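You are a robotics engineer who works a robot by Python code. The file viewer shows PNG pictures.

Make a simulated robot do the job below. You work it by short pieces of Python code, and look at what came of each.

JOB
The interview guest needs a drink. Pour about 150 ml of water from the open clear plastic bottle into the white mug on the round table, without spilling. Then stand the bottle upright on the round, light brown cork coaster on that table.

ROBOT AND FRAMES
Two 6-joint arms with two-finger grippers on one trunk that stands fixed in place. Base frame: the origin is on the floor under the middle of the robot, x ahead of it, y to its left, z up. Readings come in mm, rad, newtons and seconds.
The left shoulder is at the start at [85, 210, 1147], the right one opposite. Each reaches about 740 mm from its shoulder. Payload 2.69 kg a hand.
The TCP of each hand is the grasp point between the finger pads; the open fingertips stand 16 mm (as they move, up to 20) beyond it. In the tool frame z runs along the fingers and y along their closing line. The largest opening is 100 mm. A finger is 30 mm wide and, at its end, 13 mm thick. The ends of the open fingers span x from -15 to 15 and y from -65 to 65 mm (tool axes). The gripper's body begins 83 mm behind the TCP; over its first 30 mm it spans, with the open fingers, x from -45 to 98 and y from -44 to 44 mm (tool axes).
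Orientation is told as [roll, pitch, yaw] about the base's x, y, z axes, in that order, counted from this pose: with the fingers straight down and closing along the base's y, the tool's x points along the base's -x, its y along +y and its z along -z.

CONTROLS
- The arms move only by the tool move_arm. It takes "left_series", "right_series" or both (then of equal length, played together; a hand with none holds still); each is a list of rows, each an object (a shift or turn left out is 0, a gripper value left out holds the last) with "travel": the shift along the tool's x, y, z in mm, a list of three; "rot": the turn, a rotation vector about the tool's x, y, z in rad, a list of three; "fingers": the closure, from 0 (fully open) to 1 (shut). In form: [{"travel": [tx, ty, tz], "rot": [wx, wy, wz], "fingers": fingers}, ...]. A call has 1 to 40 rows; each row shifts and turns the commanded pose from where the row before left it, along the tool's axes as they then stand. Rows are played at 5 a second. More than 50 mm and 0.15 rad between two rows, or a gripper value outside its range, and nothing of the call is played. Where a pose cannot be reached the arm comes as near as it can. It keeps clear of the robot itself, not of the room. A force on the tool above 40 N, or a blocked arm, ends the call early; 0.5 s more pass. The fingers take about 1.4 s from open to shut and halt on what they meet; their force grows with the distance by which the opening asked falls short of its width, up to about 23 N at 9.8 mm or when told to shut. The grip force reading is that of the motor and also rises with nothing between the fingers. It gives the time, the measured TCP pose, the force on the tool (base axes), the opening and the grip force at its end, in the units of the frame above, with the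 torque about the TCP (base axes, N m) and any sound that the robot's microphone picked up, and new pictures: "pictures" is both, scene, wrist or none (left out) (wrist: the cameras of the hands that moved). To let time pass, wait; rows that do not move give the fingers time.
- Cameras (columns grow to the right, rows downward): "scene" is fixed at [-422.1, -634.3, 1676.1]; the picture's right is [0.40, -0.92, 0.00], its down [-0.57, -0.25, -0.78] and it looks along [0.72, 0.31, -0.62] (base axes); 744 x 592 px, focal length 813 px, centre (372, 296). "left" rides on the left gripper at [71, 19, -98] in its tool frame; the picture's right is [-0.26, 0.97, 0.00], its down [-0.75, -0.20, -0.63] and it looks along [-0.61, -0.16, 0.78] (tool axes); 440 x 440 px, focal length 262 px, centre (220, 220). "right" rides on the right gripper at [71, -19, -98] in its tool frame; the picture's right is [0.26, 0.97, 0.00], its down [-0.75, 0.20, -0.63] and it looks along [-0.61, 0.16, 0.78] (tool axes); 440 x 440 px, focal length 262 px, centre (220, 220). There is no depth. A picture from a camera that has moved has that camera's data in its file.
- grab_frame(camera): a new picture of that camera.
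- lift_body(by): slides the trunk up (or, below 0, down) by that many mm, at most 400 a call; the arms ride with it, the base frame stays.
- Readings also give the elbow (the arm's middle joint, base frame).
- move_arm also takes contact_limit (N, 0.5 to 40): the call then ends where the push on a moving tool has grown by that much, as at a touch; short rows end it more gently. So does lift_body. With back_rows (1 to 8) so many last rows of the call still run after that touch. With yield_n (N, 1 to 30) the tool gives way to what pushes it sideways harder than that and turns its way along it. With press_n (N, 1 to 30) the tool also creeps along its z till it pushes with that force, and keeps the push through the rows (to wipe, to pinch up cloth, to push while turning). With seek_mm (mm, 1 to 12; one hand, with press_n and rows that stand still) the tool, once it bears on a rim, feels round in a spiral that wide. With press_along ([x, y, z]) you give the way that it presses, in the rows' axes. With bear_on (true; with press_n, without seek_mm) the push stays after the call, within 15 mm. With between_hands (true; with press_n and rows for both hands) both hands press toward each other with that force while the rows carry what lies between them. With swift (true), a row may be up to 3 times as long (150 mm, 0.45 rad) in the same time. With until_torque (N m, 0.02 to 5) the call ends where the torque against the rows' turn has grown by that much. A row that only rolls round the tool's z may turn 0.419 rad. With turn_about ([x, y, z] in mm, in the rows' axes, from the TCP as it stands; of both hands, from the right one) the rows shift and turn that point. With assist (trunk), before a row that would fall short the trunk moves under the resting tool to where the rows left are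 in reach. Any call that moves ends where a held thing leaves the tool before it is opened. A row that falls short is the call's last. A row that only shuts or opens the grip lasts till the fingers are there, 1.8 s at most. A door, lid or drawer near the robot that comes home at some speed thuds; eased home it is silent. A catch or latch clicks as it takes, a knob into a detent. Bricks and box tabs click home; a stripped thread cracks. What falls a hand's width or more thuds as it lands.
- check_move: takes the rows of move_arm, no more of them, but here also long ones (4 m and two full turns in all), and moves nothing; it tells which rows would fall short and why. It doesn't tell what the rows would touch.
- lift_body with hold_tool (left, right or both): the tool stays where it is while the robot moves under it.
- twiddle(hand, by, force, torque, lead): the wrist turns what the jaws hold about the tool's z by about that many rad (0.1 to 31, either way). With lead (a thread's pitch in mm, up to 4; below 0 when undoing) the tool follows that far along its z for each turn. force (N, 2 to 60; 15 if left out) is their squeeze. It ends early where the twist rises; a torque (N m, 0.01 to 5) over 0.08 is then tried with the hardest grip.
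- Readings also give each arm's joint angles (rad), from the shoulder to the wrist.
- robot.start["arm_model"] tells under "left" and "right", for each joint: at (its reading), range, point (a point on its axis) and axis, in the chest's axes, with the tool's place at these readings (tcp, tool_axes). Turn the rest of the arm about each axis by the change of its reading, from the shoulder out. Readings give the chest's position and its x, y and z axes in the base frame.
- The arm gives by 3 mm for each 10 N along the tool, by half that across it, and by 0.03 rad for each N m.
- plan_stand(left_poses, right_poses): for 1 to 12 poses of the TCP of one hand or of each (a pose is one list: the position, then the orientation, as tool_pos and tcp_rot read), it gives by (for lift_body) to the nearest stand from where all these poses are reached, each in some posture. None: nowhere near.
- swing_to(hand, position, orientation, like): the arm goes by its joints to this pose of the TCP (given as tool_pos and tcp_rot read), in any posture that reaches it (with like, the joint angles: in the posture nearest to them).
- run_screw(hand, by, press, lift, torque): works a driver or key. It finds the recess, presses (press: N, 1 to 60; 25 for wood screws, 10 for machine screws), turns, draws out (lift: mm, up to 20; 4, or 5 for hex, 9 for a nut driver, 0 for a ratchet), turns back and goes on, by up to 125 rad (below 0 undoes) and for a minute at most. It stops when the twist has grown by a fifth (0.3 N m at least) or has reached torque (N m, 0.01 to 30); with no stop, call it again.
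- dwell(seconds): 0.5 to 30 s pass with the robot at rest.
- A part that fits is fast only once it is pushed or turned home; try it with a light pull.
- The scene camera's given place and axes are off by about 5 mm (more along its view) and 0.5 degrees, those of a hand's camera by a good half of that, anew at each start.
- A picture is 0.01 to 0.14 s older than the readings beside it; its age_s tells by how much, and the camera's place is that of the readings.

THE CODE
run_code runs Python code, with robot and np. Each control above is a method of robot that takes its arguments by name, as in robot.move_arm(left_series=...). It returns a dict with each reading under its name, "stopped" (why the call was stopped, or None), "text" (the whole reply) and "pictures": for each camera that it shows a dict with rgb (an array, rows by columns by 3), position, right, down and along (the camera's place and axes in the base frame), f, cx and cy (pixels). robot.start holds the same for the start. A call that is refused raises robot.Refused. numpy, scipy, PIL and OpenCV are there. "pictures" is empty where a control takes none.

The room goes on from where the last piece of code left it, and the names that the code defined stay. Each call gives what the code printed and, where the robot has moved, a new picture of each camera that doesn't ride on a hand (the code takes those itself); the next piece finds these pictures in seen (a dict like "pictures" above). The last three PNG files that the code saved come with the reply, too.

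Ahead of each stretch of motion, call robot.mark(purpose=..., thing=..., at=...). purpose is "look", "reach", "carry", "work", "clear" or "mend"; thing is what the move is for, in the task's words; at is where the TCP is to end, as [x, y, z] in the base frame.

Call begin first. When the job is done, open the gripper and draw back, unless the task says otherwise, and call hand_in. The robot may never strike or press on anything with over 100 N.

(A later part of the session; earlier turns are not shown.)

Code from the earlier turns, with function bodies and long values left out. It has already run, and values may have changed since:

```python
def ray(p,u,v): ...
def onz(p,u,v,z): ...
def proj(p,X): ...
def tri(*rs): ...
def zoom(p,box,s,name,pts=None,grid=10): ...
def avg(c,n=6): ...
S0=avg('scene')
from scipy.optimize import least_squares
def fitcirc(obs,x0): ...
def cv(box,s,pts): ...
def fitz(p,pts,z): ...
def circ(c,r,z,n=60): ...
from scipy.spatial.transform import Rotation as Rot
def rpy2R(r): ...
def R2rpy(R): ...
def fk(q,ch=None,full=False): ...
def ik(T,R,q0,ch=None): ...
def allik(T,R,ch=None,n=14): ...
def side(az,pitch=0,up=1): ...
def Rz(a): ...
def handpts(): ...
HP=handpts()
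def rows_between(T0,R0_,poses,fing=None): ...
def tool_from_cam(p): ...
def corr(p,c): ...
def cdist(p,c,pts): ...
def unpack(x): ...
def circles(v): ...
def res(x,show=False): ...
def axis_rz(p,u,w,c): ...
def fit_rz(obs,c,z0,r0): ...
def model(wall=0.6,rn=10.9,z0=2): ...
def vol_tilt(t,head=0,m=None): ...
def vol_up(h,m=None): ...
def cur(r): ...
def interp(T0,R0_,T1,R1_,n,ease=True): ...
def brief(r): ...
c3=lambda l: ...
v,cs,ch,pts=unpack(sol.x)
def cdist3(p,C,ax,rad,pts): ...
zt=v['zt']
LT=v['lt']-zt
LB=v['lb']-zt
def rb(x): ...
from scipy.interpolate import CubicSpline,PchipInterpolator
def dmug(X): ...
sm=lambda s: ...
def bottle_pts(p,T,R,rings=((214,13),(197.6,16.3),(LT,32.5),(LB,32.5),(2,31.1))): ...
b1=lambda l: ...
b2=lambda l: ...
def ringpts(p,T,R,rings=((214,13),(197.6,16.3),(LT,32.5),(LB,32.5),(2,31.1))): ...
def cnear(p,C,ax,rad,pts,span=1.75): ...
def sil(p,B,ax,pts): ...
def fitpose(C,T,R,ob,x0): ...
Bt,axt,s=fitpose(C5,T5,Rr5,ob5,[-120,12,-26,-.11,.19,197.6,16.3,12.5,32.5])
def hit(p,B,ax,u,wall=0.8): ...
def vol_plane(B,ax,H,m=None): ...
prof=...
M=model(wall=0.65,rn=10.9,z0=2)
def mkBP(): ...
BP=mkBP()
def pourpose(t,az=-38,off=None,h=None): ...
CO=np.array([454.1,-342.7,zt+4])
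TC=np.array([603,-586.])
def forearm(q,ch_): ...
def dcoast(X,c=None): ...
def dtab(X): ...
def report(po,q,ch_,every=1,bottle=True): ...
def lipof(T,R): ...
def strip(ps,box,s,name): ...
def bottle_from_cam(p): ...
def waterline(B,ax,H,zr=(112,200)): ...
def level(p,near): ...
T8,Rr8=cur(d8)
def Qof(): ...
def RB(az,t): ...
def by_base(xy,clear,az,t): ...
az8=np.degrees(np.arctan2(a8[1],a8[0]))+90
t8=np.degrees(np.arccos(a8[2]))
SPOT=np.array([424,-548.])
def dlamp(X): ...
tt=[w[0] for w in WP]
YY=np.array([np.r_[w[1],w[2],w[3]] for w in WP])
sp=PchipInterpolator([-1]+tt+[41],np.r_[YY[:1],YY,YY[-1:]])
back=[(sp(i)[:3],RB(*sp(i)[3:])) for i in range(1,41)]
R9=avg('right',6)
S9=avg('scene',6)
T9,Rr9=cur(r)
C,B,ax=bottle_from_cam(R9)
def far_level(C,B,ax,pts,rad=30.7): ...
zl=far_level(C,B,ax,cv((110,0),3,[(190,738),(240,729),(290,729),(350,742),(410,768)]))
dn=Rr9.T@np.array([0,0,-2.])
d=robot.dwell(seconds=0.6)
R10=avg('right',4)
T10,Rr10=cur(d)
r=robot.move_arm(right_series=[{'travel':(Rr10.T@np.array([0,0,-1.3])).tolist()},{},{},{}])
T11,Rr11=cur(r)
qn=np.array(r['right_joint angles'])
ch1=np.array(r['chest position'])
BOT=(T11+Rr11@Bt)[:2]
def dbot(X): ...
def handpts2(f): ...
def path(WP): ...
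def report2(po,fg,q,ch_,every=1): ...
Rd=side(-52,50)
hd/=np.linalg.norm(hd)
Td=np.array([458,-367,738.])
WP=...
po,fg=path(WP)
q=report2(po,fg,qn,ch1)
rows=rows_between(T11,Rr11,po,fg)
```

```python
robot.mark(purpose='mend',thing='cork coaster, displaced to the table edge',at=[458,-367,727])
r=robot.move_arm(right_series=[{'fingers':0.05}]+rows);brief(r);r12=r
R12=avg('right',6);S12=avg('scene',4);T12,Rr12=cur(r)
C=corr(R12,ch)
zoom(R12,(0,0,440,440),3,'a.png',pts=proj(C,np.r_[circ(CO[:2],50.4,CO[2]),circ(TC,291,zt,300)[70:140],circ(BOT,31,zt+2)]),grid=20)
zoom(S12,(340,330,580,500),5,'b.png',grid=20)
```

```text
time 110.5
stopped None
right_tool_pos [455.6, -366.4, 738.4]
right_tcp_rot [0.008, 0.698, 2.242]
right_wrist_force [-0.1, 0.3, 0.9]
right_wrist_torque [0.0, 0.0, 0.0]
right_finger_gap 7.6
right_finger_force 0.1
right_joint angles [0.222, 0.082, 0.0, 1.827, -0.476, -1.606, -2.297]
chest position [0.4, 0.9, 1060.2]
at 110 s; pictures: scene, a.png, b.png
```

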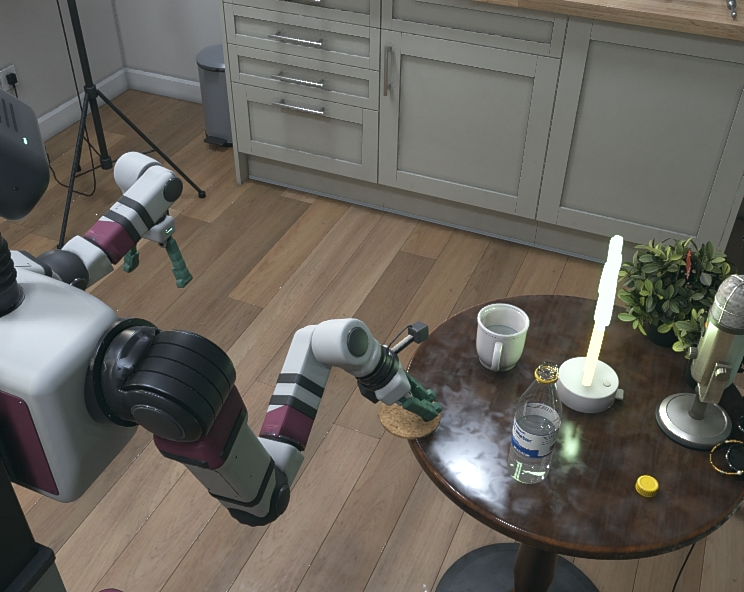

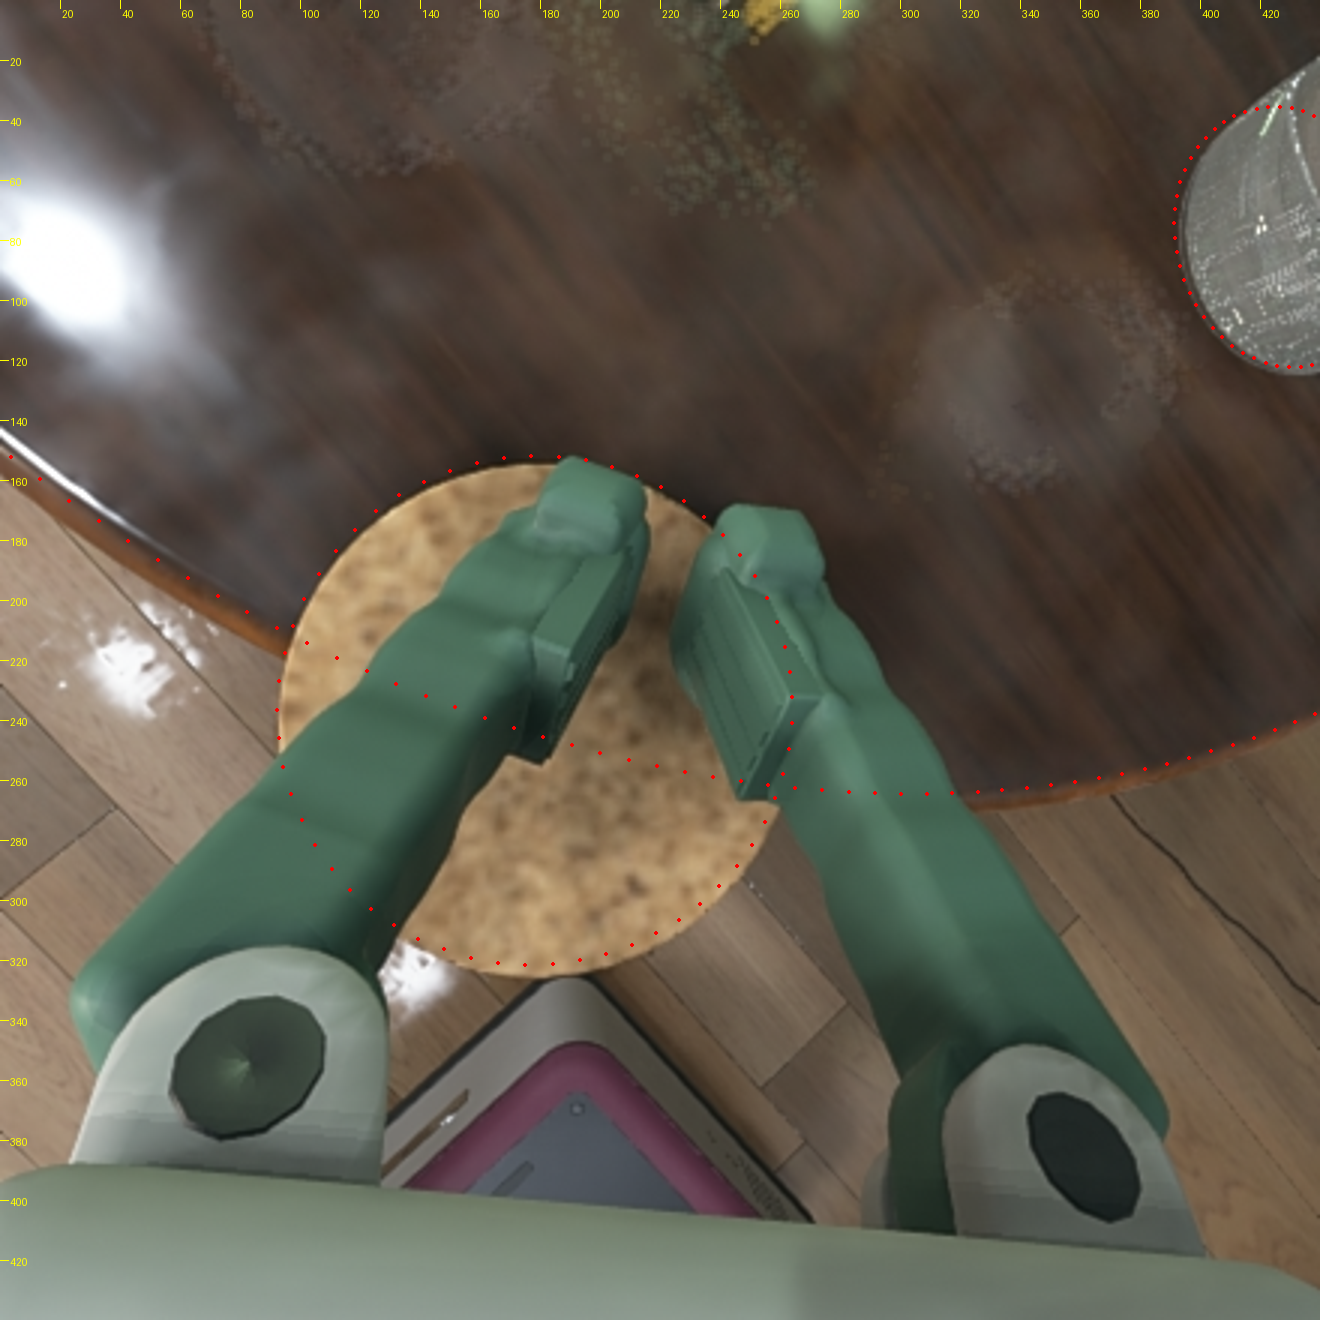

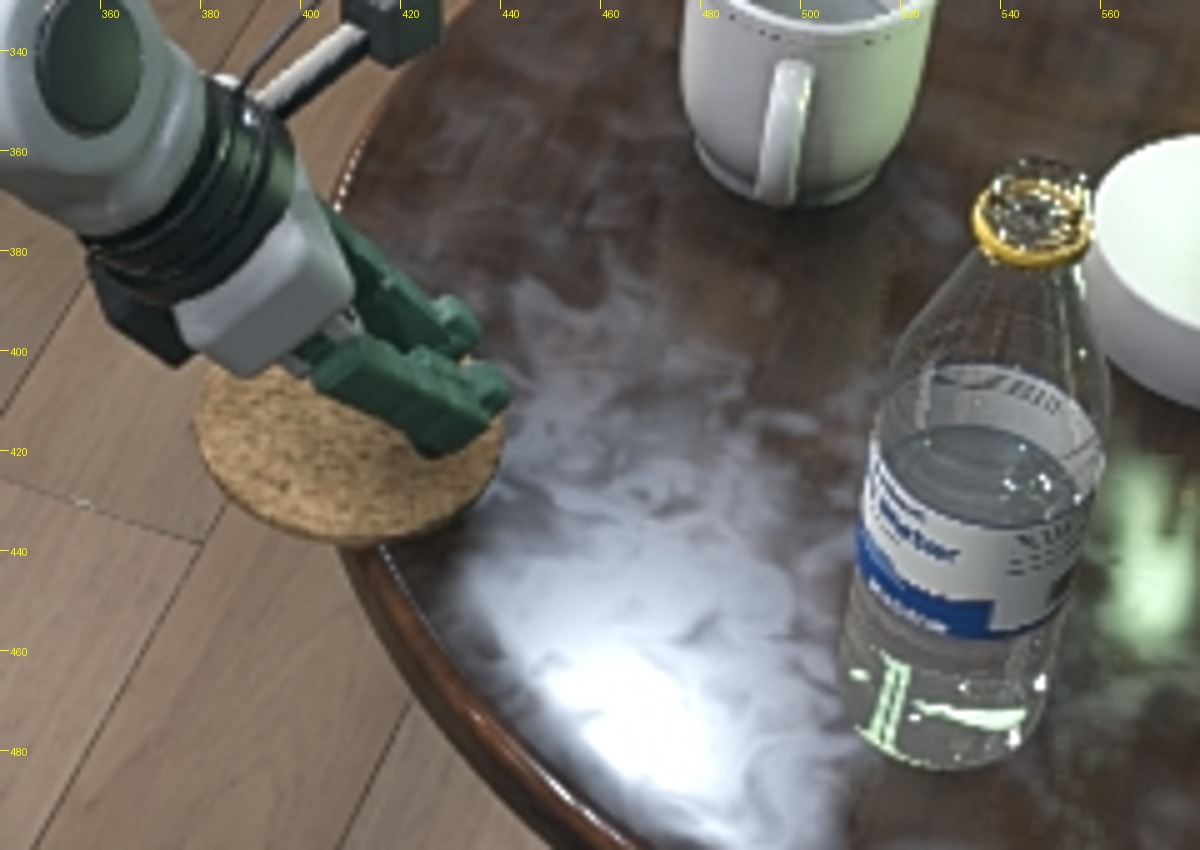

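```python
st=Rr12.T@np.array([0.25,-0.1,-2.0])
r=robot.move_arm(right_series=[{'travel':st.tolist()} for i in range(11)],contact_limit=2.5);brief(r)
Tk,Rk=cur(r)
if r['stopped'] and Tk[2]<732:
    dirv=np.array([-2.,-87,0]);dirv/=np.linalg.norm(dirv)
    steps=[0,0,2,5,8,10,10,7,3]
    r=robot.move_arm(right_series=[{'travel':(Rk.T@(dirv*s_)).tolist()} for s_ in steps],press_n=3,press_along=(Rk.T@np.array([0,0,-1.])).tolist());print(r['text'])
R13=avg('right',4);S13=avg('scene',4);T13,Rr13=cur(r)
zoom(R13,(0,0,440,440),3,'a.png',pts=proj(corr(R13,ch),np.r_[circ(CO[:2]+(T13-Tk)[:2],50.4,CO[2])]),grid=20)
```

```text
time 112.5
stopped stopped in row 8 (right hand): the force on the tool changed by as much as was asked; the commanded pose now lies on the row's line, as far along as the tool got
right_tool_pos [456.0, -366.7, 726.6]
right_tcp_rot [0.007, 0.699, 2.242]
right_wrist_force [1.2, 0.7, 1.1]
right_wrist_torque [0.03, -0.04, -0.04]
right_finger_gap 7.6
right_finger_force 0.0
right_joint angles [0.206, 0.077, 0.0, 1.792, -0.48, -1.559, -2.279]
chest position [0.2, 1.1, 1060.2]
time: 114.8
left_tool_pos: [562.6, 212.4, 754.7]
left_tcp_rot: [0.0, -0.001, -0.004]
left_wrist_force: [0.8, -0.4, -0.3]
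left_wrist_torque: [0.01, -0.02, -0.04]
left_finger_gap: 99.8
left_finger_force: 0.1
left_joint angles: [0.904, 0.105, 0.0, 1.061, 0.187, -1.923, 0.22]
left_elbow: [325.6, 202.0, 902.3]
right_tool_pos: [455.1, -412.9, 725.1]
right_tcp_rot: [0.007, 0.698, 2.24]
right_wrist_force: [-0.3, 0.6, -0.3]
right_wrist_torque: [0.04, 0.0, 0.02]
right_finger_gap: 7.6
right_finger_force: 0.0
right_joint angles: [0.185, 0.241, 0.0, 1.78, -0.318, -1.541, -2.236]
right_elbow: [152.1, -277.8, 790.0]
right joints allow a turn about the tool's z of: [5.236, -0.698]
trunk travel left (down, up): [-618.0, 322.0]
chest position: [0.5, 0.9, 1060.1]
chest axes: [[1.0, -0.0004, -0.0003], [0.0004, 1.0, 0.0001], [0.0003, -0.0001, 1.0]]
at 115 s; pictures: scene, a.png
```

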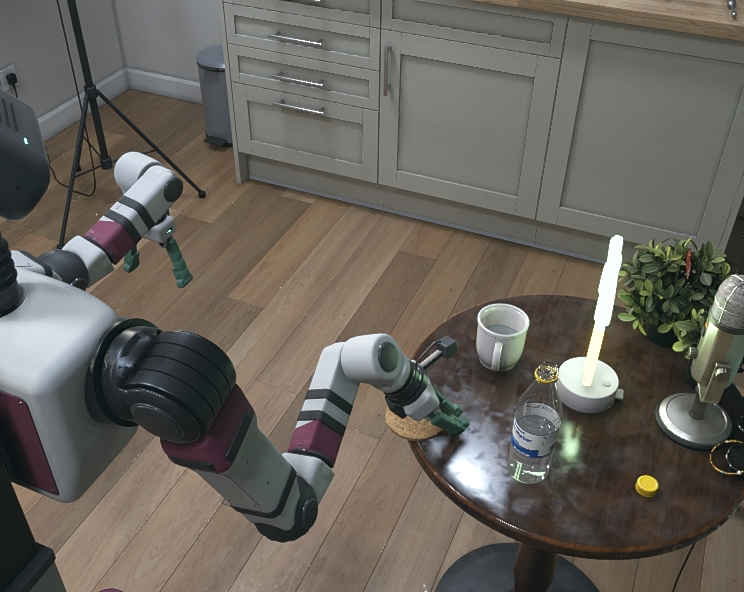

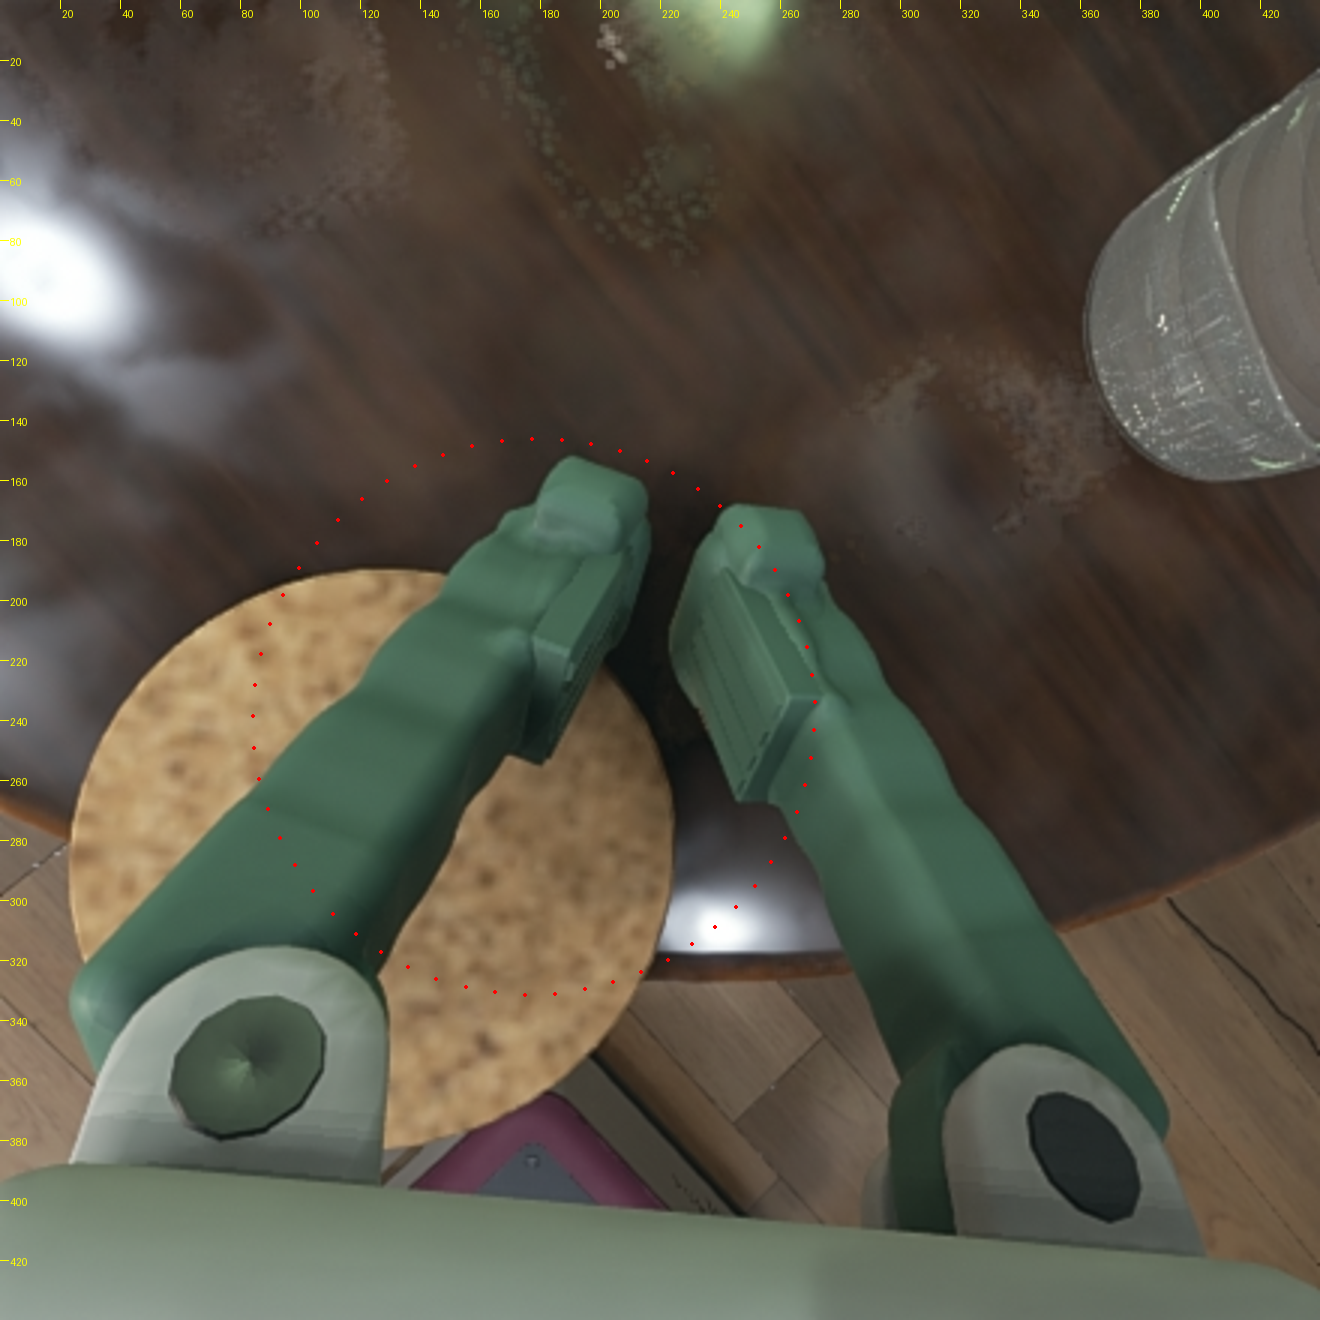

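```python
C=corr(R13,ch)
co3=c3([(70,860),(85,760),(140,665),(220,603),(320,573),(430,571),(615,680),(660,740),(675,830),(660,920),(610,1020),(540,1092),(450,1138),(400,1148),(78,950)])
for z in (700,701.5,703): print(z,fitz(C,co3,z))
co12=c3([(280,720),(295,620),(350,530),(430,480),(520,463),(660,492),(700,514),(775,815),(720,895),(640,955),(540,977),(440,957)])
for z in (700,701.5,703): print(z,fitz(corr(R12,ch),co12,z)[0])
CO=np.r_[fitz(C,co3,702)[0][:2],702.];print(CO,np.hypot(*(CO[:2]-TC)))
GOAL=np.array([452,-427.])
qn=np.array(r['right_joint angles']);ch1=np.array(r['chest position'])
for azp in (-64,-72):
    Rp_=side(azp,10);hd=np.array([np.cos(np.radians(azp)),np.sin(np.radians(azp)),0])
    corner=Rp_@np.array([-15,0,18.5])
    def push_pose(c,gap=0): return np.r_[c,zt+0.6]-hd*(45+gap)-corner
    Ps=push_pose(CO[:2],14);Pe=push_pose(GOAL)
    WP=[(0,T13,Rr13,0.92),(3,T13+[-2,8,22],Rr13,0.92),(9,np.array([442,-335,762.]),side(-58,33),0.7),(14,Ps+[0,3,18],side(azp,13),0.55),(17,Ps,Rp_,0.55)]
    po,fg=path(WP);print('az',azp);q=report2(po,fg,qn,ch1,2)
    report2([(Pe,Rp_)],[.55],q,ch1)
    rows=rows_between(T13,Rr13,po+[(Pe,Rp_)],fg+[None]);print(max(np.linalg.norm(x['rot']) for x in rows),robot.check_move(right_series=rows)['text'])
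```

```text
700 (array([ 453.1, -351. ,   52. ]), array([-1. ,  0. ,  0.9,  0.8, -0.4, -0.5, -0.7,  1.1,  0.2, -0.7, -0.7,
        0.1,  0.6,  0.4, -0.4]))
701.5 (array([ 453.2, -351.4,   51.4]), array([-1. ,  0. ,  0.9,  0.7, -0.4, -0.5, -0.7,  1.1,  0.2, -0.7, -0.7,
        0.1,  0.6,  0.4, -0.4]))
703 (array([ 453.3, -351.8,   50.9]), array([-0.9,  0. ,  0.9,  0.7, -0.4, -0.4, -0.7,  1.1,  0.2, -0.7, -0.7,
        0.1,  0.6,  0.4, -0.4]))
700 [ 452.7 -341.9   51.9]
701.5 [ 452.8 -341.9   51.4]
703 [ 453.  -341.9   50.9]
[ 453.2 -351.5  702. ] 278.26298711830145
az -64
0 [ 455. -412.  730.] 0.92 bot 79 mug 85 tab h/f 7 185 coast h/f 4 167 [ 0.19  0.25  0.    1.8  -0.32 -1.56 -2.24] 0.0
2 [ 453. -405.  747.] 0.92 bot 85 mug 89 tab h/f 24 198 coast h/f 21 180 [ 0.21  0.24  0.    1.86 -0.32 -1.64 -2.27] 0.0
4 [ 451. -388.  754.] 0.88 bot 99 mug 96 tab h/f 32 211 coast h/f 28 189 [ 0.2   0.14  0.    1.88 -0.46 -1.62 -2.29] 0.0
6 [ 447. -361.  760.] 0.79 bot 122 mug 111 tab h/f 38 228 coast h/f 34 204 [ 0.18 -0.03  0.    1.85 -0.74 -1.49 -2.27] 0.0
8 [ 442. -335.  762.] 0.7 bot 146 mug 129 tab h/f 41 240 coast h/f 37 215 [ 0.13 -0.19  0.    1.78 -1.02 -1.32 -2.17] 0.0
10 [ 433. -308.  755.] 0.62 bot 172 mug 154 tab h/f 39 254 coast h/f 32 225 [ 0.05 -0.31  0.    1.65 -1.35 -1.16 -1.92] 0.0
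12 [ 422. -285.  742.] 0.56 bot 197 mug 177 tab h/f 44 269 coast h/f 23 239 [-0.   -0.35  0.    1.47 -1.67 -1.13 -1.59] 0.0
14 [ 420. -282.  728.] 0.55 bot 201 mug 181 tab h/f 41 269 coast h/f 16 239 [-0.01 -0.33  0.    1.36 -1.77 -1.16 -1.43] 0.0
16 [ 420. -284.  717.] 0.55 bot 199 mug 180 tab h/f 37 266 coast h/f 13 236 [ 0.   -0.3   0.    1.29 -1.8  -1.17 -1.35] 0.0
0 [ 425. -373.  717.] 0.55 bot 111 mug 117 tab h/f 1 189 coast h/f 0 159 [ 0.01 -0.07  0.    1.35 -1.55 -1.11 -1.42] 0.0
0.08705265112684632 right hand would fall short: row 10, 11, 12, 13, 14, 15, 16, 17, 18 (row 10: the arm would meet the robot's body; short by 15.0 mm and 0.087 rad; another posture of the arm reaches the last pose; with assist the robot looks for a place from which the rows are in reach)
az -72
0 [ 455. -412.  730.] 0.92 bot 79 mug 85 tab h/f 7 185 coast h/f 4 167 [ 0.19  0.25  0.    1.8  -0.32 -1.56 -2.24] 0.0
2 [ 453. -405.  747.] 0.92 bot 85 mug 89 tab h/f 24 198 coast h/f 21 180 [ 0.21  0.24  0.    1.86 -0.32 -1.64 -2.27] 0.0
4 [ 450. -388.  754.] 0.88 bot 99 mug 96 tab h/f 32 211 coast h/f 28 190 [ 0.2   0.14  0.    1.88 -0.46 -1.62 -2.29] 0.0
6 [ 446. -362.  760.] 0.79 bot 122 mug 111 tab h/f 37 228 coast h/f 34 204 [ 0.17 -0.03  0.    1.86 -0.73 -1.49 -2.28] 0.0
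8 [ 442. -335.  762.] 0.7 bot 146 mug 129 tab h/f 41 240 coast h/f 37 215 [ 0.13 -0.19  0.    1.78 -1.02 -1.32 -2.17] 0.0
10 [ 436. -306.  755.] 0.62 bot 175 mug 151 tab h/f 38 253 coast h/f 32 225 [ 0.1  -0.3   0.    1.59 -1.37 -1.23 -1.87] 0.0
12 [ 431. -282.  742.] 0.56 bot 203 mug 171 tab h/f 40 266 coast h/f 23 239 [ 0.13 -0.33  0.    1.33 -1.64 -1.33 -1.53] 0.0
14 [ 430. -278.  728.] 0.55 bot 207 mug 174 tab h/f 36 266 coast h/f 16 239 [ 0.15 -0.3   0.    1.19 -1.71 -1.38 -1.38] 0.0
16 [ 430. -281.  717.] 0.55 bot 206 mug 173 tab h/f 32 264 coast h/f 13 236 [ 0.15 -0.28  0.    1.12 -1.73 -1.39 -1.31] 0.0
0 [ 433. -369.  717.] 0.55 bot 117 mug 110 tab h/f 1 184 coast h/f 0 153 [ 0.13 -0.07  0.    1.21 -1.53 -1.29 -1.38] 0.0
0.10583850325271131 right hand would fall short: row 10, 11, 12, 13, 14, 15, 16, 17, 18 (row 10: the arm would meet the robot's body; short by 15.0 mm and 0.087 rad; another posture of the arm reaches the last pose; with assist the robot looks for a place from which the rows are in reach)
at 115 s; pictures: scene
```

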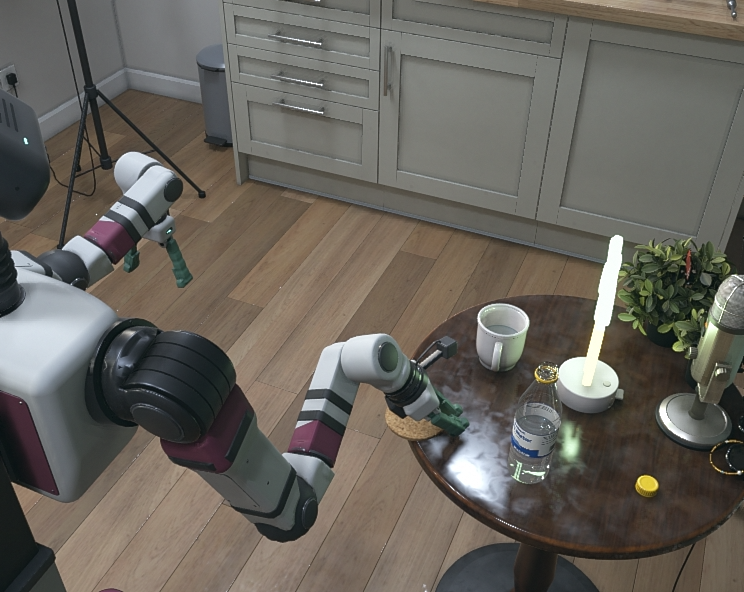

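```python
GOAL=np.array([462,-428.]);ZP=699.8
for azp in (-50,-45,-40):
    Rp_=side(azp,10);hd=np.array([np.cos(np.radians(azp)),np.sin(np.radians(azp)),0])
    corner=Rp_@np.array([-15,0,17.5])
    def push_pose(c,gap=0): return np.r_[c,ZP]-hd*(33.5+gap)-corner
    Ps=push_pose(CO[:2],13);Pe=push_pose(GOAL)
    WP=[(0,T13,Rr13,0.92),(3,T13+[-3,5,22],Rr13,0.85),(8,np.array([428,-350,755.]),side(-48,30),0.45),(12,Ps+[-1,1,17],side(azp,13),0.26),(15,Ps,Rp_,0.26)]
    po,fg=path(WP);print('az',azp);q=report2(po,fg,qn,ch1,4)
    report2([(Pe,Rp_)],[.26],q,ch1)
    rows=rows_between(T13,Rr13,po+[(Pe,Rp_)],fg+[None]);print(max(np.linalg.norm(x['rot']) for x in rows),robot.check_move(right_series=rows)['text'])
```

```text
az -50
0 [ 455. -412.  730.] 0.91 bot 78 mug 85 tab h/f 7 185 coast h/f 4 167 [ 0.19  0.25  0.    1.8  -0.31 -1.56 -2.24] 0.0
4 [ 445. -391.  752.] 0.71 bot 90 mug 97 tab h/f 29 211 coast h/f 26 190 [ 0.15  0.14  0.    1.91 -0.47 -1.55 -2.31] 0.0
8 [ 423. -336.  753.] 0.39 bot 134 mug 146 tab h/f 33 239 coast h/f 29 210 [-0.08 -0.23  0.    1.85 -1.08 -0.98 -2.2 ] 0.0
12 [ 413. -304.  728.] 0.26 bot 167 mug 177 tab h/f 27 254 coast h/f 12 224 [-0.19 -0.26  0.    1.57 -1.72 -0.8  -1.51] 0.0
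14 [ 414. -305.  718.] 0.26 bot 166 mug 177 tab h/f 23 251 coast h/f 8 222 [-0.18 -0.23  0.    1.51 -1.78 -0.82 -1.41] 0.0
0 [ 431. -391.  718.] 0.26 bot 78 mug 104 tab h/f 1 174 coast h/f 1 151 [-0.11  0.04  0.    1.47 -1.47 -0.82 -1.46] 0.0
0.09393757097724993 right hand would fall short: row 9, 10, 11, 12, 13, 14, 15 (row 9: the arm would meet the robot's body; short by 8.0 mm and 0.052 rad; another posture of the arm reaches the last pose; with assist the robot looks for a place from which the rows are in reach)
az -45
0 [ 455. -412.  730.] 0.91 bot 78 mug 85 tab h/f 7 185 coast h/f 4 167 [ 0.19  0.25  0.    1.8  -0.31 -1.56 -2.24] 0.0
4 [ 445. -391.  752.] 0.71 bot 90 mug 97 tab h/f 29 210 coast h/f 26 189 [ 0.15  0.14  0.    1.91 -0.48 -1.55 -2.31] 0.0
8 [ 422. -337.  753.] 0.39 bot 133 mug 147 tab h/f 33 239 coast h/f 29 211 [-0.09 -0.22  0.    1.87 -1.05 -0.96 -2.22] 0.0
12 [ 409. -308.  728.] 0.26 bot 161 mug 181 tab h/f 23 252 coast h/f 12 224 [-0.25 -0.23  0.    1.63 -1.69 -0.68 -1.53] 0.0
14 [ 410. -308.  718.] 0.26 bot 161 mug 180 tab h/f 19 249 coast h/f 8 222 [-0.24 -0.2   0.    1.57 -1.77 -0.7  -1.41] 0.0
0 [ 428. -394.  718.] 0.26 bot 73 mug 109 tab h/f 1 173 coast h/f 1 156 [-0.16  0.08  0.    1.52 -1.46 -0.72 -1.45] 0.0
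0.09413236440341428 right hand would fall short: row 9, 10, 11, 12, 13, 14, 15 (row 9: the arm would meet the robot's body; short by 8.0 mm and 0.052 rad; another posture of the arm reaches the last pose; with assist the robot looks for a place from which the rows are in reach)
az -40
0 [ 455. -412.  730.] 0.91 bot 78 mug 85 tab h/f 7 185 coast h/f 4 167 [ 0.19  0.25  0.    1.8  -0.31 -1.56 -2.24] 0.0
4 [ 445. -391.  752.] 0.71 bot 90 mug 96 tab h/f 29 210 coast h/f 26 189 [ 0.16  0.13  0.    1.9  -0.48 -1.55 -2.31] 0.0
8 [ 422. -338.  753.] 0.39 bot 132 mug 147 tab h/f 32 239 coast h/f 29 211 [-0.1  -0.22  0.    1.88 -1.03 -0.95 -2.24] 0.0
12 [ 406. -311.  728.] 0.26 bot 155 mug 184 tab h/f 19 249 coast h/f 12 224 [-0.3  -0.19  0.    1.68 -1.65 -0.58 -1.55] 0.0
14 [ 406. -312.  718.] 0.26 bot 155 mug 183 tab h/f 14 245 coast h/f 8 222 [-0.29 -0.15  0.    1.61 -1.75 -0.59 -1.41] 0.0
0 [ 425. -397.  718.] 0.26 bot 68 mug 113 tab h/f 1 172 coast h/f 1 162 [-0.21  0.13  0.    1.55 -1.44 -0.62 -1.44] 0.0
0.10020443874956775 right hand would fall short: row 9, 10, 11, 12, 13, 14, 15 (row 9: the arm would meet the robot's body; short by 7.0 mm and 0.052 rad; another posture of the arm reaches the last pose; with assist the robot looks for a place from which the rows are in reach)
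at 115 s; pictures: scene
```

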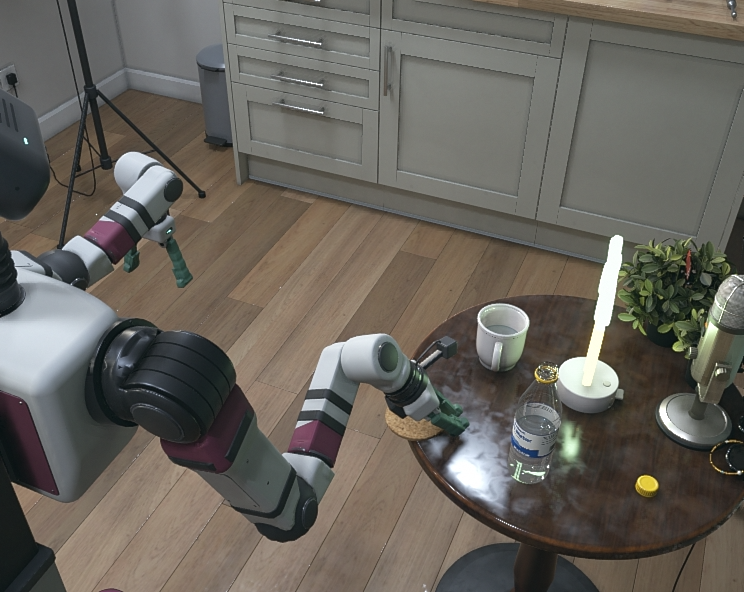

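```python
for dz in (0,50,90):
  for azp in (-45,-40,-35,-30):
    Rp_=side(azp,10);hd=np.array([np.cos(np.radians(azp)),np.sin(np.radians(azp)),0])
    corner=Rp_@np.array([-15,0,17.5])
    Ps=push_pose(CO[:2],12);Pe=push_pose(GOAL);sh=np.array([0,0,dz])
    WP=[(0,T13,Rr13,0.92),(3,T13+[-5,3,22]-sh,Rr13,0.85),(8,np.array([420,-365,750.])-sh,side((azp*2-52)/3,24),0.45),(12,Ps+[-1,-2,17]-sh,side(azp,11),0.26),(15,Ps-sh,Rp_,0.26)]
    po,fg=path(WP);q=qn;qs=[]
    for T,R in po[::2]+[(Pe-sh,Rp_)]:
        q,e=ik(T,R,q,ch1);qs.append(q)
    qs=np.array(qs)
    rows=rows_between(T13,Rr13,po+[(Pe-sh,Rp_)],fg+[None]);print(dz,azp,qs[-2].round(2),qs[:,1].min().round(2),np.abs(qs[:,5]).min().round(2),robot.check_move(right_series=rows)['text'][:130])
```

```text
0 -45 [-0.24 -0.2   0.    1.56 -1.77 -0.7  -1.41] -0.23 0.69 right hand would fall short: row 10, 11, 12, 13, 14, 15 (row 10: the arm would meet the robot's body; short by 10.0 mm and 0.035 r
0 -40 [-0.29 -0.15  0.    1.61 -1.74 -0.59 -1.41] -0.19 0.58 right hand would fall short: row 11, 12, 13 (row 11: the arm would meet the robot's body; short by 16.0 mm and 0.07 rad; another p
0 -35 [-0.33 -0.1   0.    1.65 -1.72 -0.5  -1.39] -0.15 0.48 every row is in reach
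0 -30 [-0.37 -0.03  0.    1.68 -1.7  -0.41 -1.36] -0.1 0.4 every row is in reach
50 -45 [-0.2  -0.13  0.    1.33 -1.9  -0.76 -1.13] -0.15 0.72 every row is in reach
50 -40 [-0.25 -0.08  0.    1.38 -1.93 -0.66 -1.1 ] -0.11 0.61 every row is in reach
50 -35 [-0.29 -0.03  0.    1.43 -1.96 -0.56 -1.04] -0.07 0.52 every row is in reach
50 -30 [-0.33  0.04  0.    1.46 -2.   -0.47 -0.96] -0.04 0.43 every row is in reach
90 -45 [-0.14 -0.08  0.    1.11 -2.   -0.83 -0.92] -0.1 0.73 every row is in reach
90 -40 [-0.19 -0.04  0.    1.17 -2.05 -0.73 -0.87] -0.06 0.65 every row is in reach
90 -35 [-0.24  0.01  0.    1.22 -2.11 -0.63 -0.8 ] -0.01 0.56 every row is in reach
90 -30 [-0.27  0.07  0.    1.26 -2.18 -0.55 -0.71] 0.01 0.47 every row is in reach
at 115 s; pictures: scene
```

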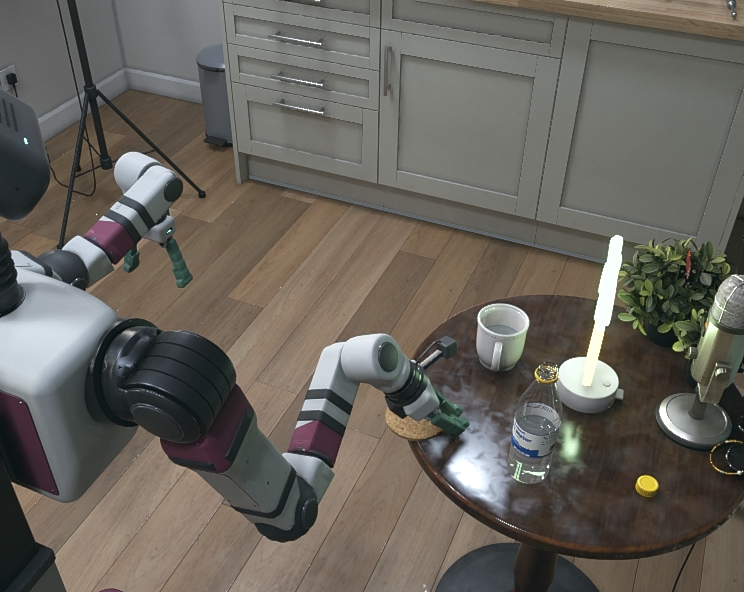

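```python
from scipy.ndimage import map_coordinates,gaussian_filter
def polar(p,c,z,blur):
    g=p['rgb'].astype(float).mean(2);g=gaussian_filter(g,blur)-gaussian_filter(g,blur*4)
    rr,th=np.meshgrid(np.arange(6,43,1.5),np.radians(np.arange(360)),indexing='ij')
    X=np.stack([c[0]+rr*np.cos(th),c[1]+rr*np.sin(th),np.full(rr.shape,z)],-1);u=proj(p,X)
    return map_coordinates(g,[u[...,1],u[...,0]],order=1)*np.sqrt(rr)
def coaster_turn(p,c):
    a=polar(corr(S0,cs),(v['cx'],v['cy']),zt+4,.7);b=polar(p,c,zt+4,.7)
    cc=np.array([np.corrcoef(np.roll(a,k,1).ravel(),b.ravel())[0,1] for k in range(360)]);k=cc.argmax();return (k+180)%360-180,cc.max().round(2)
print('turn at the edge',coaster_turn(corr(S9,cs),(454.1,-342.7)))
def push_pose(c,az,gap=0):
    R=side(az,10);hd=np.array([np.cos(np.radians(az)),np.sin(np.radians(az)),0])
    return np.r_[c,ZP]-hd*(33.5+gap)-R@np.array([-15,0,17.5]),R
Ps,Rp_=push_pose(CO[:2],-35,10)
WP=[(0,T13,Rr13,0.92),(3,T13+[-5,3,22],Rr13,0.85),(8,np.array([420,-365,750.]),side(-40,24),0.42),(12,Ps+[-1,-2,17],side(-35,11),0.26),(16,Ps,Rp_,0.26)]
po,fg=path(WP);q=report2(po,fg,qn,ch1,2)
rows=rows_between(T13,Rr13,po,fg)
GOAL=np.array([455,-428.])
pp=[push_pose(CO[:2]+(GOAL-CO[:2])*s_,-35-30*s_) for s_ in np.linspace(0,1,6)]
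report2(pp,[.26]*6,q,ch1)
print(robot.check_move(right_series=rows_between(T13,Rr13,po+pp))['text'])
robot.mark(purpose='mend',thing='cork coaster, push it back to its place',at=pp[-1][0].tolist())
r=robot.move_arm(right_series=rows);brief(r);r14=r
R14=avg('right',6);S14=avg('scene',6);T14,Rr14=cur(r);print(T14-Ps,Rot.from_matrix(Rp_.T@Rr14).as_rotvec())
zoom(R14,(0,0,440,440),3,'a.png',pts=proj(corr(R14,ch),np.r_[circ(CO[:2],50.4,703.3)]),grid=20)
zoom(S14,(330,360,470,470),9,'b.png')
```

```text
turn at the edge (np.int64(41), np.float64(0.88))
0 [ 454. -412.  731.] 0.91 bot 78 mug 85 tab h/f 8 185 coast h/f 5 167 [ 0.19  0.25  0.    1.8  -0.31 -1.57 -2.24] 0.0
2 [ 450. -410.  747.] 0.85 bot 77 mug 88 tab h/f 24 197 coast h/f 21 180 [ 0.19  0.26  0.    1.87 -0.31 -1.64 -2.26] 0.0
4 [ 440. -398.  749.] 0.7 bot 82 mug 98 tab h/f 26 206 coast h/f 23 186 [ 0.1   0.15  0.    1.93 -0.46 -1.47 -2.33] 0.0
6 [ 426. -376.  750.] 0.49 bot 96 mug 122 tab h/f 29 214 coast h/f 26 189 [-0.09 -0.02  0.    1.95 -0.72 -1.06 -2.35] 0.0
8 [ 415. -353.  748.] 0.36 bot 115 mug 148 tab h/f 29 226 coast h/f 26 201 [-0.22 -0.12  0.    1.89 -0.98 -0.72 -2.2 ] 0.0
10 [ 406. -326.  739.] 0.27 bot 140 mug 176 tab h/f 22 239 coast h/f 19 217 [-0.32 -0.14  0.    1.77 -1.42 -0.5  -1.76] 0.0
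12 [ 405. -319.  730.] 0.26 bot 146 mug 182 tab h/f 14 240 coast h/f 11 220 [-0.33 -0.12  0.    1.71 -1.61 -0.49 -1.54] 0.0
14 [ 405. -318.  720.] 0.26 bot 147 mug 182 tab h/f 7 238 coast h/f 5 219 [-0.33 -0.09  0.    1.66 -1.7  -0.5  -1.42] 0.0
15 [ 406. -318.  718.] 0.26 bot 147 mug 182 tab h/f 6 238 coast h/f 6 219 [-0.33 -0.09  0.    1.65 -1.71 -0.5  -1.4 ] 0.0
0 [ 414. -324.  718.] 0.26 bot 140 mug 172 tab h/f 1 228 coast h/f 2 209 [-0.3  -0.07  0.    1.63 -1.67 -0.51 -1.42] 0.0
1 [ 417. -335.  718.] 0.26 bot 131 mug 158 tab h/f 1 222 coast h/f 1 200 [-0.24 -0.08  0.    1.58 -1.64 -0.63 -1.44] 0.0
2 [ 421. -347.  718.] 0.26 bot 122 mug 143 tab h/f 1 213 coast h/f 1 188 [-0.18 -0.08  0.    1.53 -1.61 -0.76 -1.45] 0.0
3 [ 425. -359.  718.] 0.26 bot 113 mug 126 tab h/f 1 202 coast h/f 1 175 [-0.11 -0.07  0.    1.47 -1.58 -0.88 -1.45] 0.0
4 [ 430. -371.  718.] 0.26 bot 103 mug 110 tab h/f 1 189 coast h/f 1 160 [-0.03 -0.05  0.    1.39 -1.55 -1.01 -1.44] 0.0
5 [ 435. -384.  718.] 0.26 bot 94 mug 95 tab h/f 1 174 coast h/f 1 143 [ 0.05 -0.03  0.    1.31 -1.5  -1.13 -1.42] 0.0
every row is in reach
time 119.4
stopped None
right_tool_pos [406.7, -317.7, 717.1]
right_tcp_rot [0.023, 1.398, 2.553]
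right_wrist_force [0.1, 0.5, 0.2]
right_wrist_torque [0.03, -0.01, -0.01]
right_finger_gap 74.0
right_finger_force 0.0
right_joint angles [-0.323, -0.091, 0.0, 1.641, -1.721, -0.501, -1.393]
chest position [0.3, 1.0, 1060.2]
[ 1.1168275   0.45833844 -0.5109594 ] [-0.0010624   0.00178063 -0.00382825]
at 119 s; pictures: scene, a.png, b.png
```

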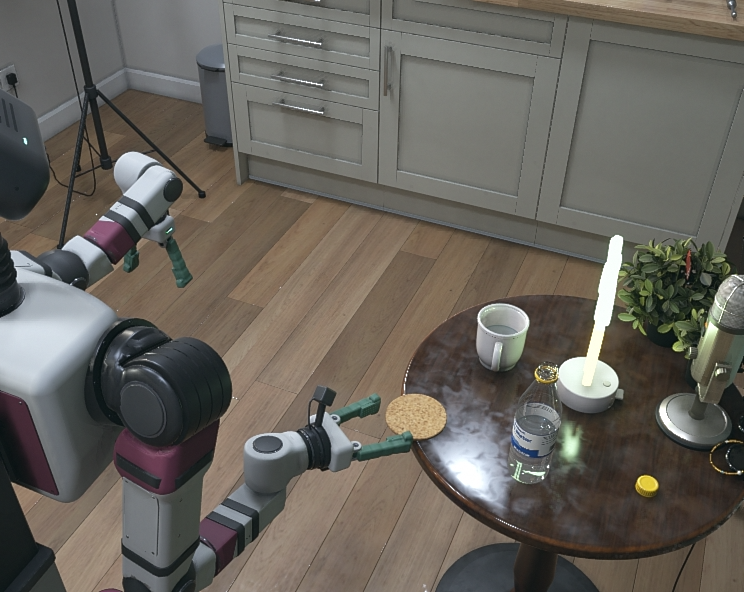

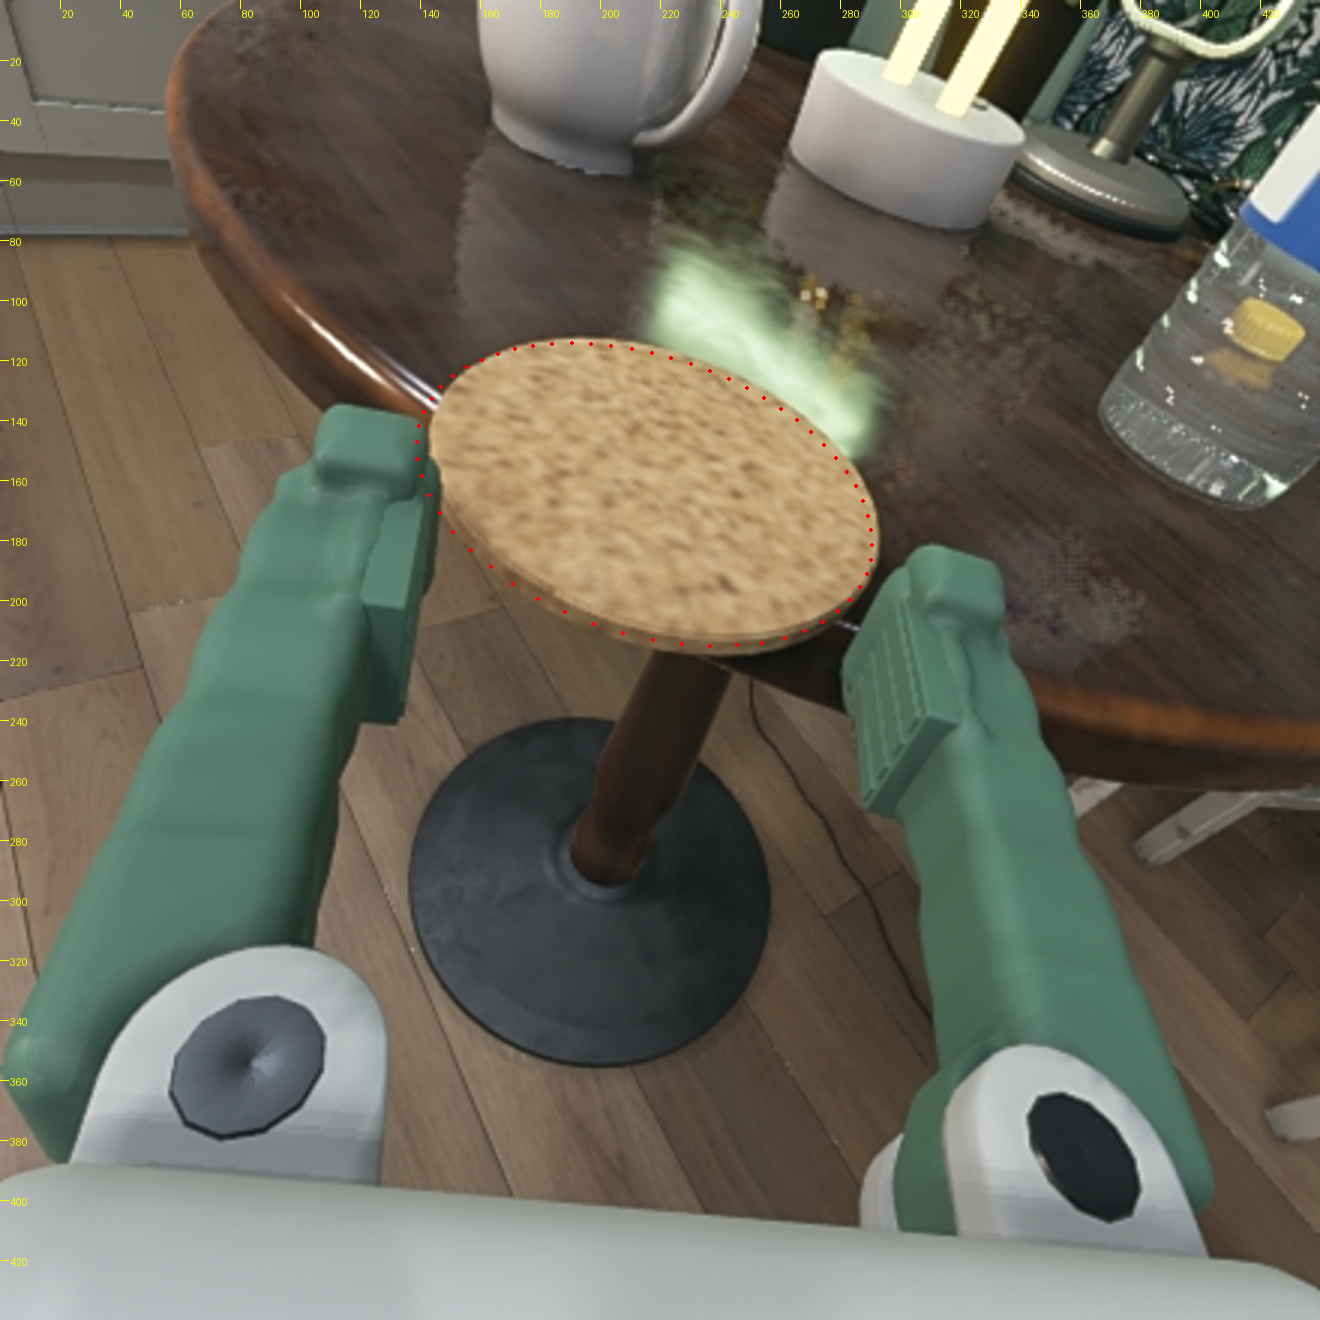

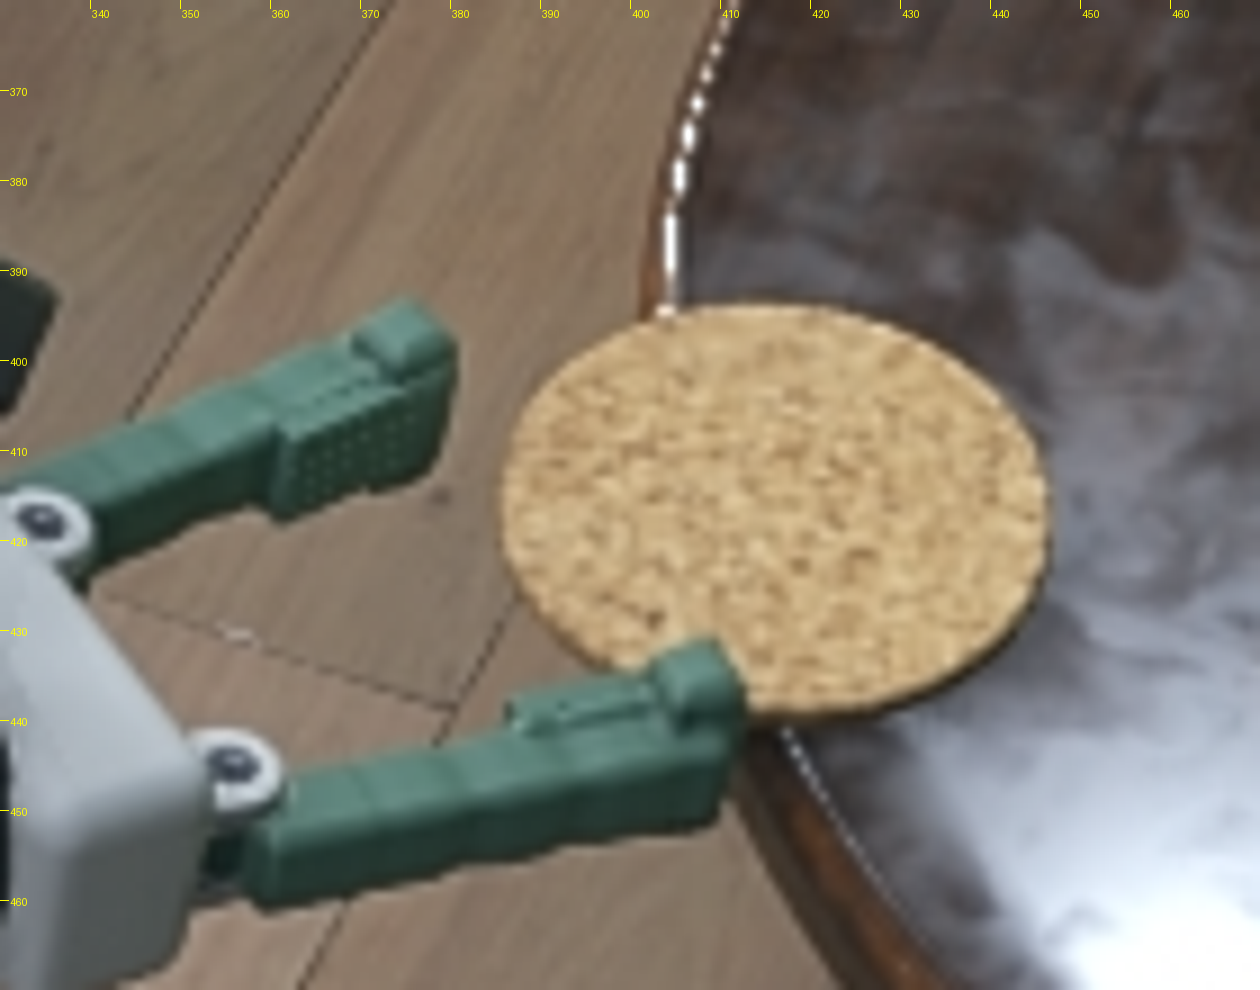

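```python
C=corr(R14,ch)
co14=c3([(430,430),(450,385),(510,348),(590,337),(700,360),(800,412),(860,470),(878,540),(850,598),(780,630),(700,633),(600,607),(510,560),(450,495)])
s=least_squares(lambda x:np.r_[cdist(C,(x[0],x[1],x[2],x[3]),co14),cdist(corr(R13,ch),(x[0],x[1],x[2],x[3]),co3)],[453,-351,703,50.5]);print(s.x.round(1),s.fun.round(1))
s2=least_squares(lambda x:cdist(C,(s.x[0],s.x[1],x[0],s.x[3]),c3([(520,586),(600,627),(700,654),(780,650)])),[699]);print('bottom',s2.x)
ZP=700.2
c0=CO[:2].copy()
def arc(s_): return push_pose(c0+(GOAL-c0)*s_+np.array([7,0])*np.sin(np.pi*s_),-35-30*s_)
po=[push_pose(c0,-35,g) for g in (7,3.5,0)]+[arc(s_) for s_ in (0.05,0.11,0.17,0.23,0.29,0.35)]
r=robot.move_arm(right_series=rows_between(T14,Rr14,po),contact_limit=5);brief(r);r15=r
R15=avg('right',4);S15=avg('scene',4);T15,Rr15=cur(r);print(T15-po[-1][0])
cc=c0+(GOAL-c0)*.35+np.array([7,0])*np.sin(np.pi*.35)
zoom(R15,(0,0,440,440),3,'a.png',pts=proj(corr(R15,ch),np.r_[circ(cc,50.4,703.3)]),grid=20)
```

```text
[ 453.4 -352.9  705.6   49.9] [-1.  -1.7 -1.3 -0.5 -0.8 -0.5  0.7 -0.1  0.6  0.7  0.4 -0.5 -0.3 -1.2
 -1.   1.   2.4  1.9 -0.6 -0.9 -1.6  1.5  0.  -1.5 -1.3  0.3  1.4  1.2
  0.3]
bottom [700.43645221]
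time 121.6
stopped None
right_tool_pos [426.4, -342.5, 717.7]
right_tcp_rot [-0.031, 1.394, 2.32]
right_wrist_force [-0.7, 0.4, 0.9]
right_wrist_torque [0.0, 0.03, -0.01]
right_finger_gap 74.0
right_finger_force 0.1
right_joint angles [-0.176, -0.08, 0.0, 1.532, -1.614, -0.726, -1.452]
chest position [0.4, 1.0, 1060.2]
[ 0.0673058   1.44667455 -0.3109594 ]
at 122 s; pictures: scene, a.png
```

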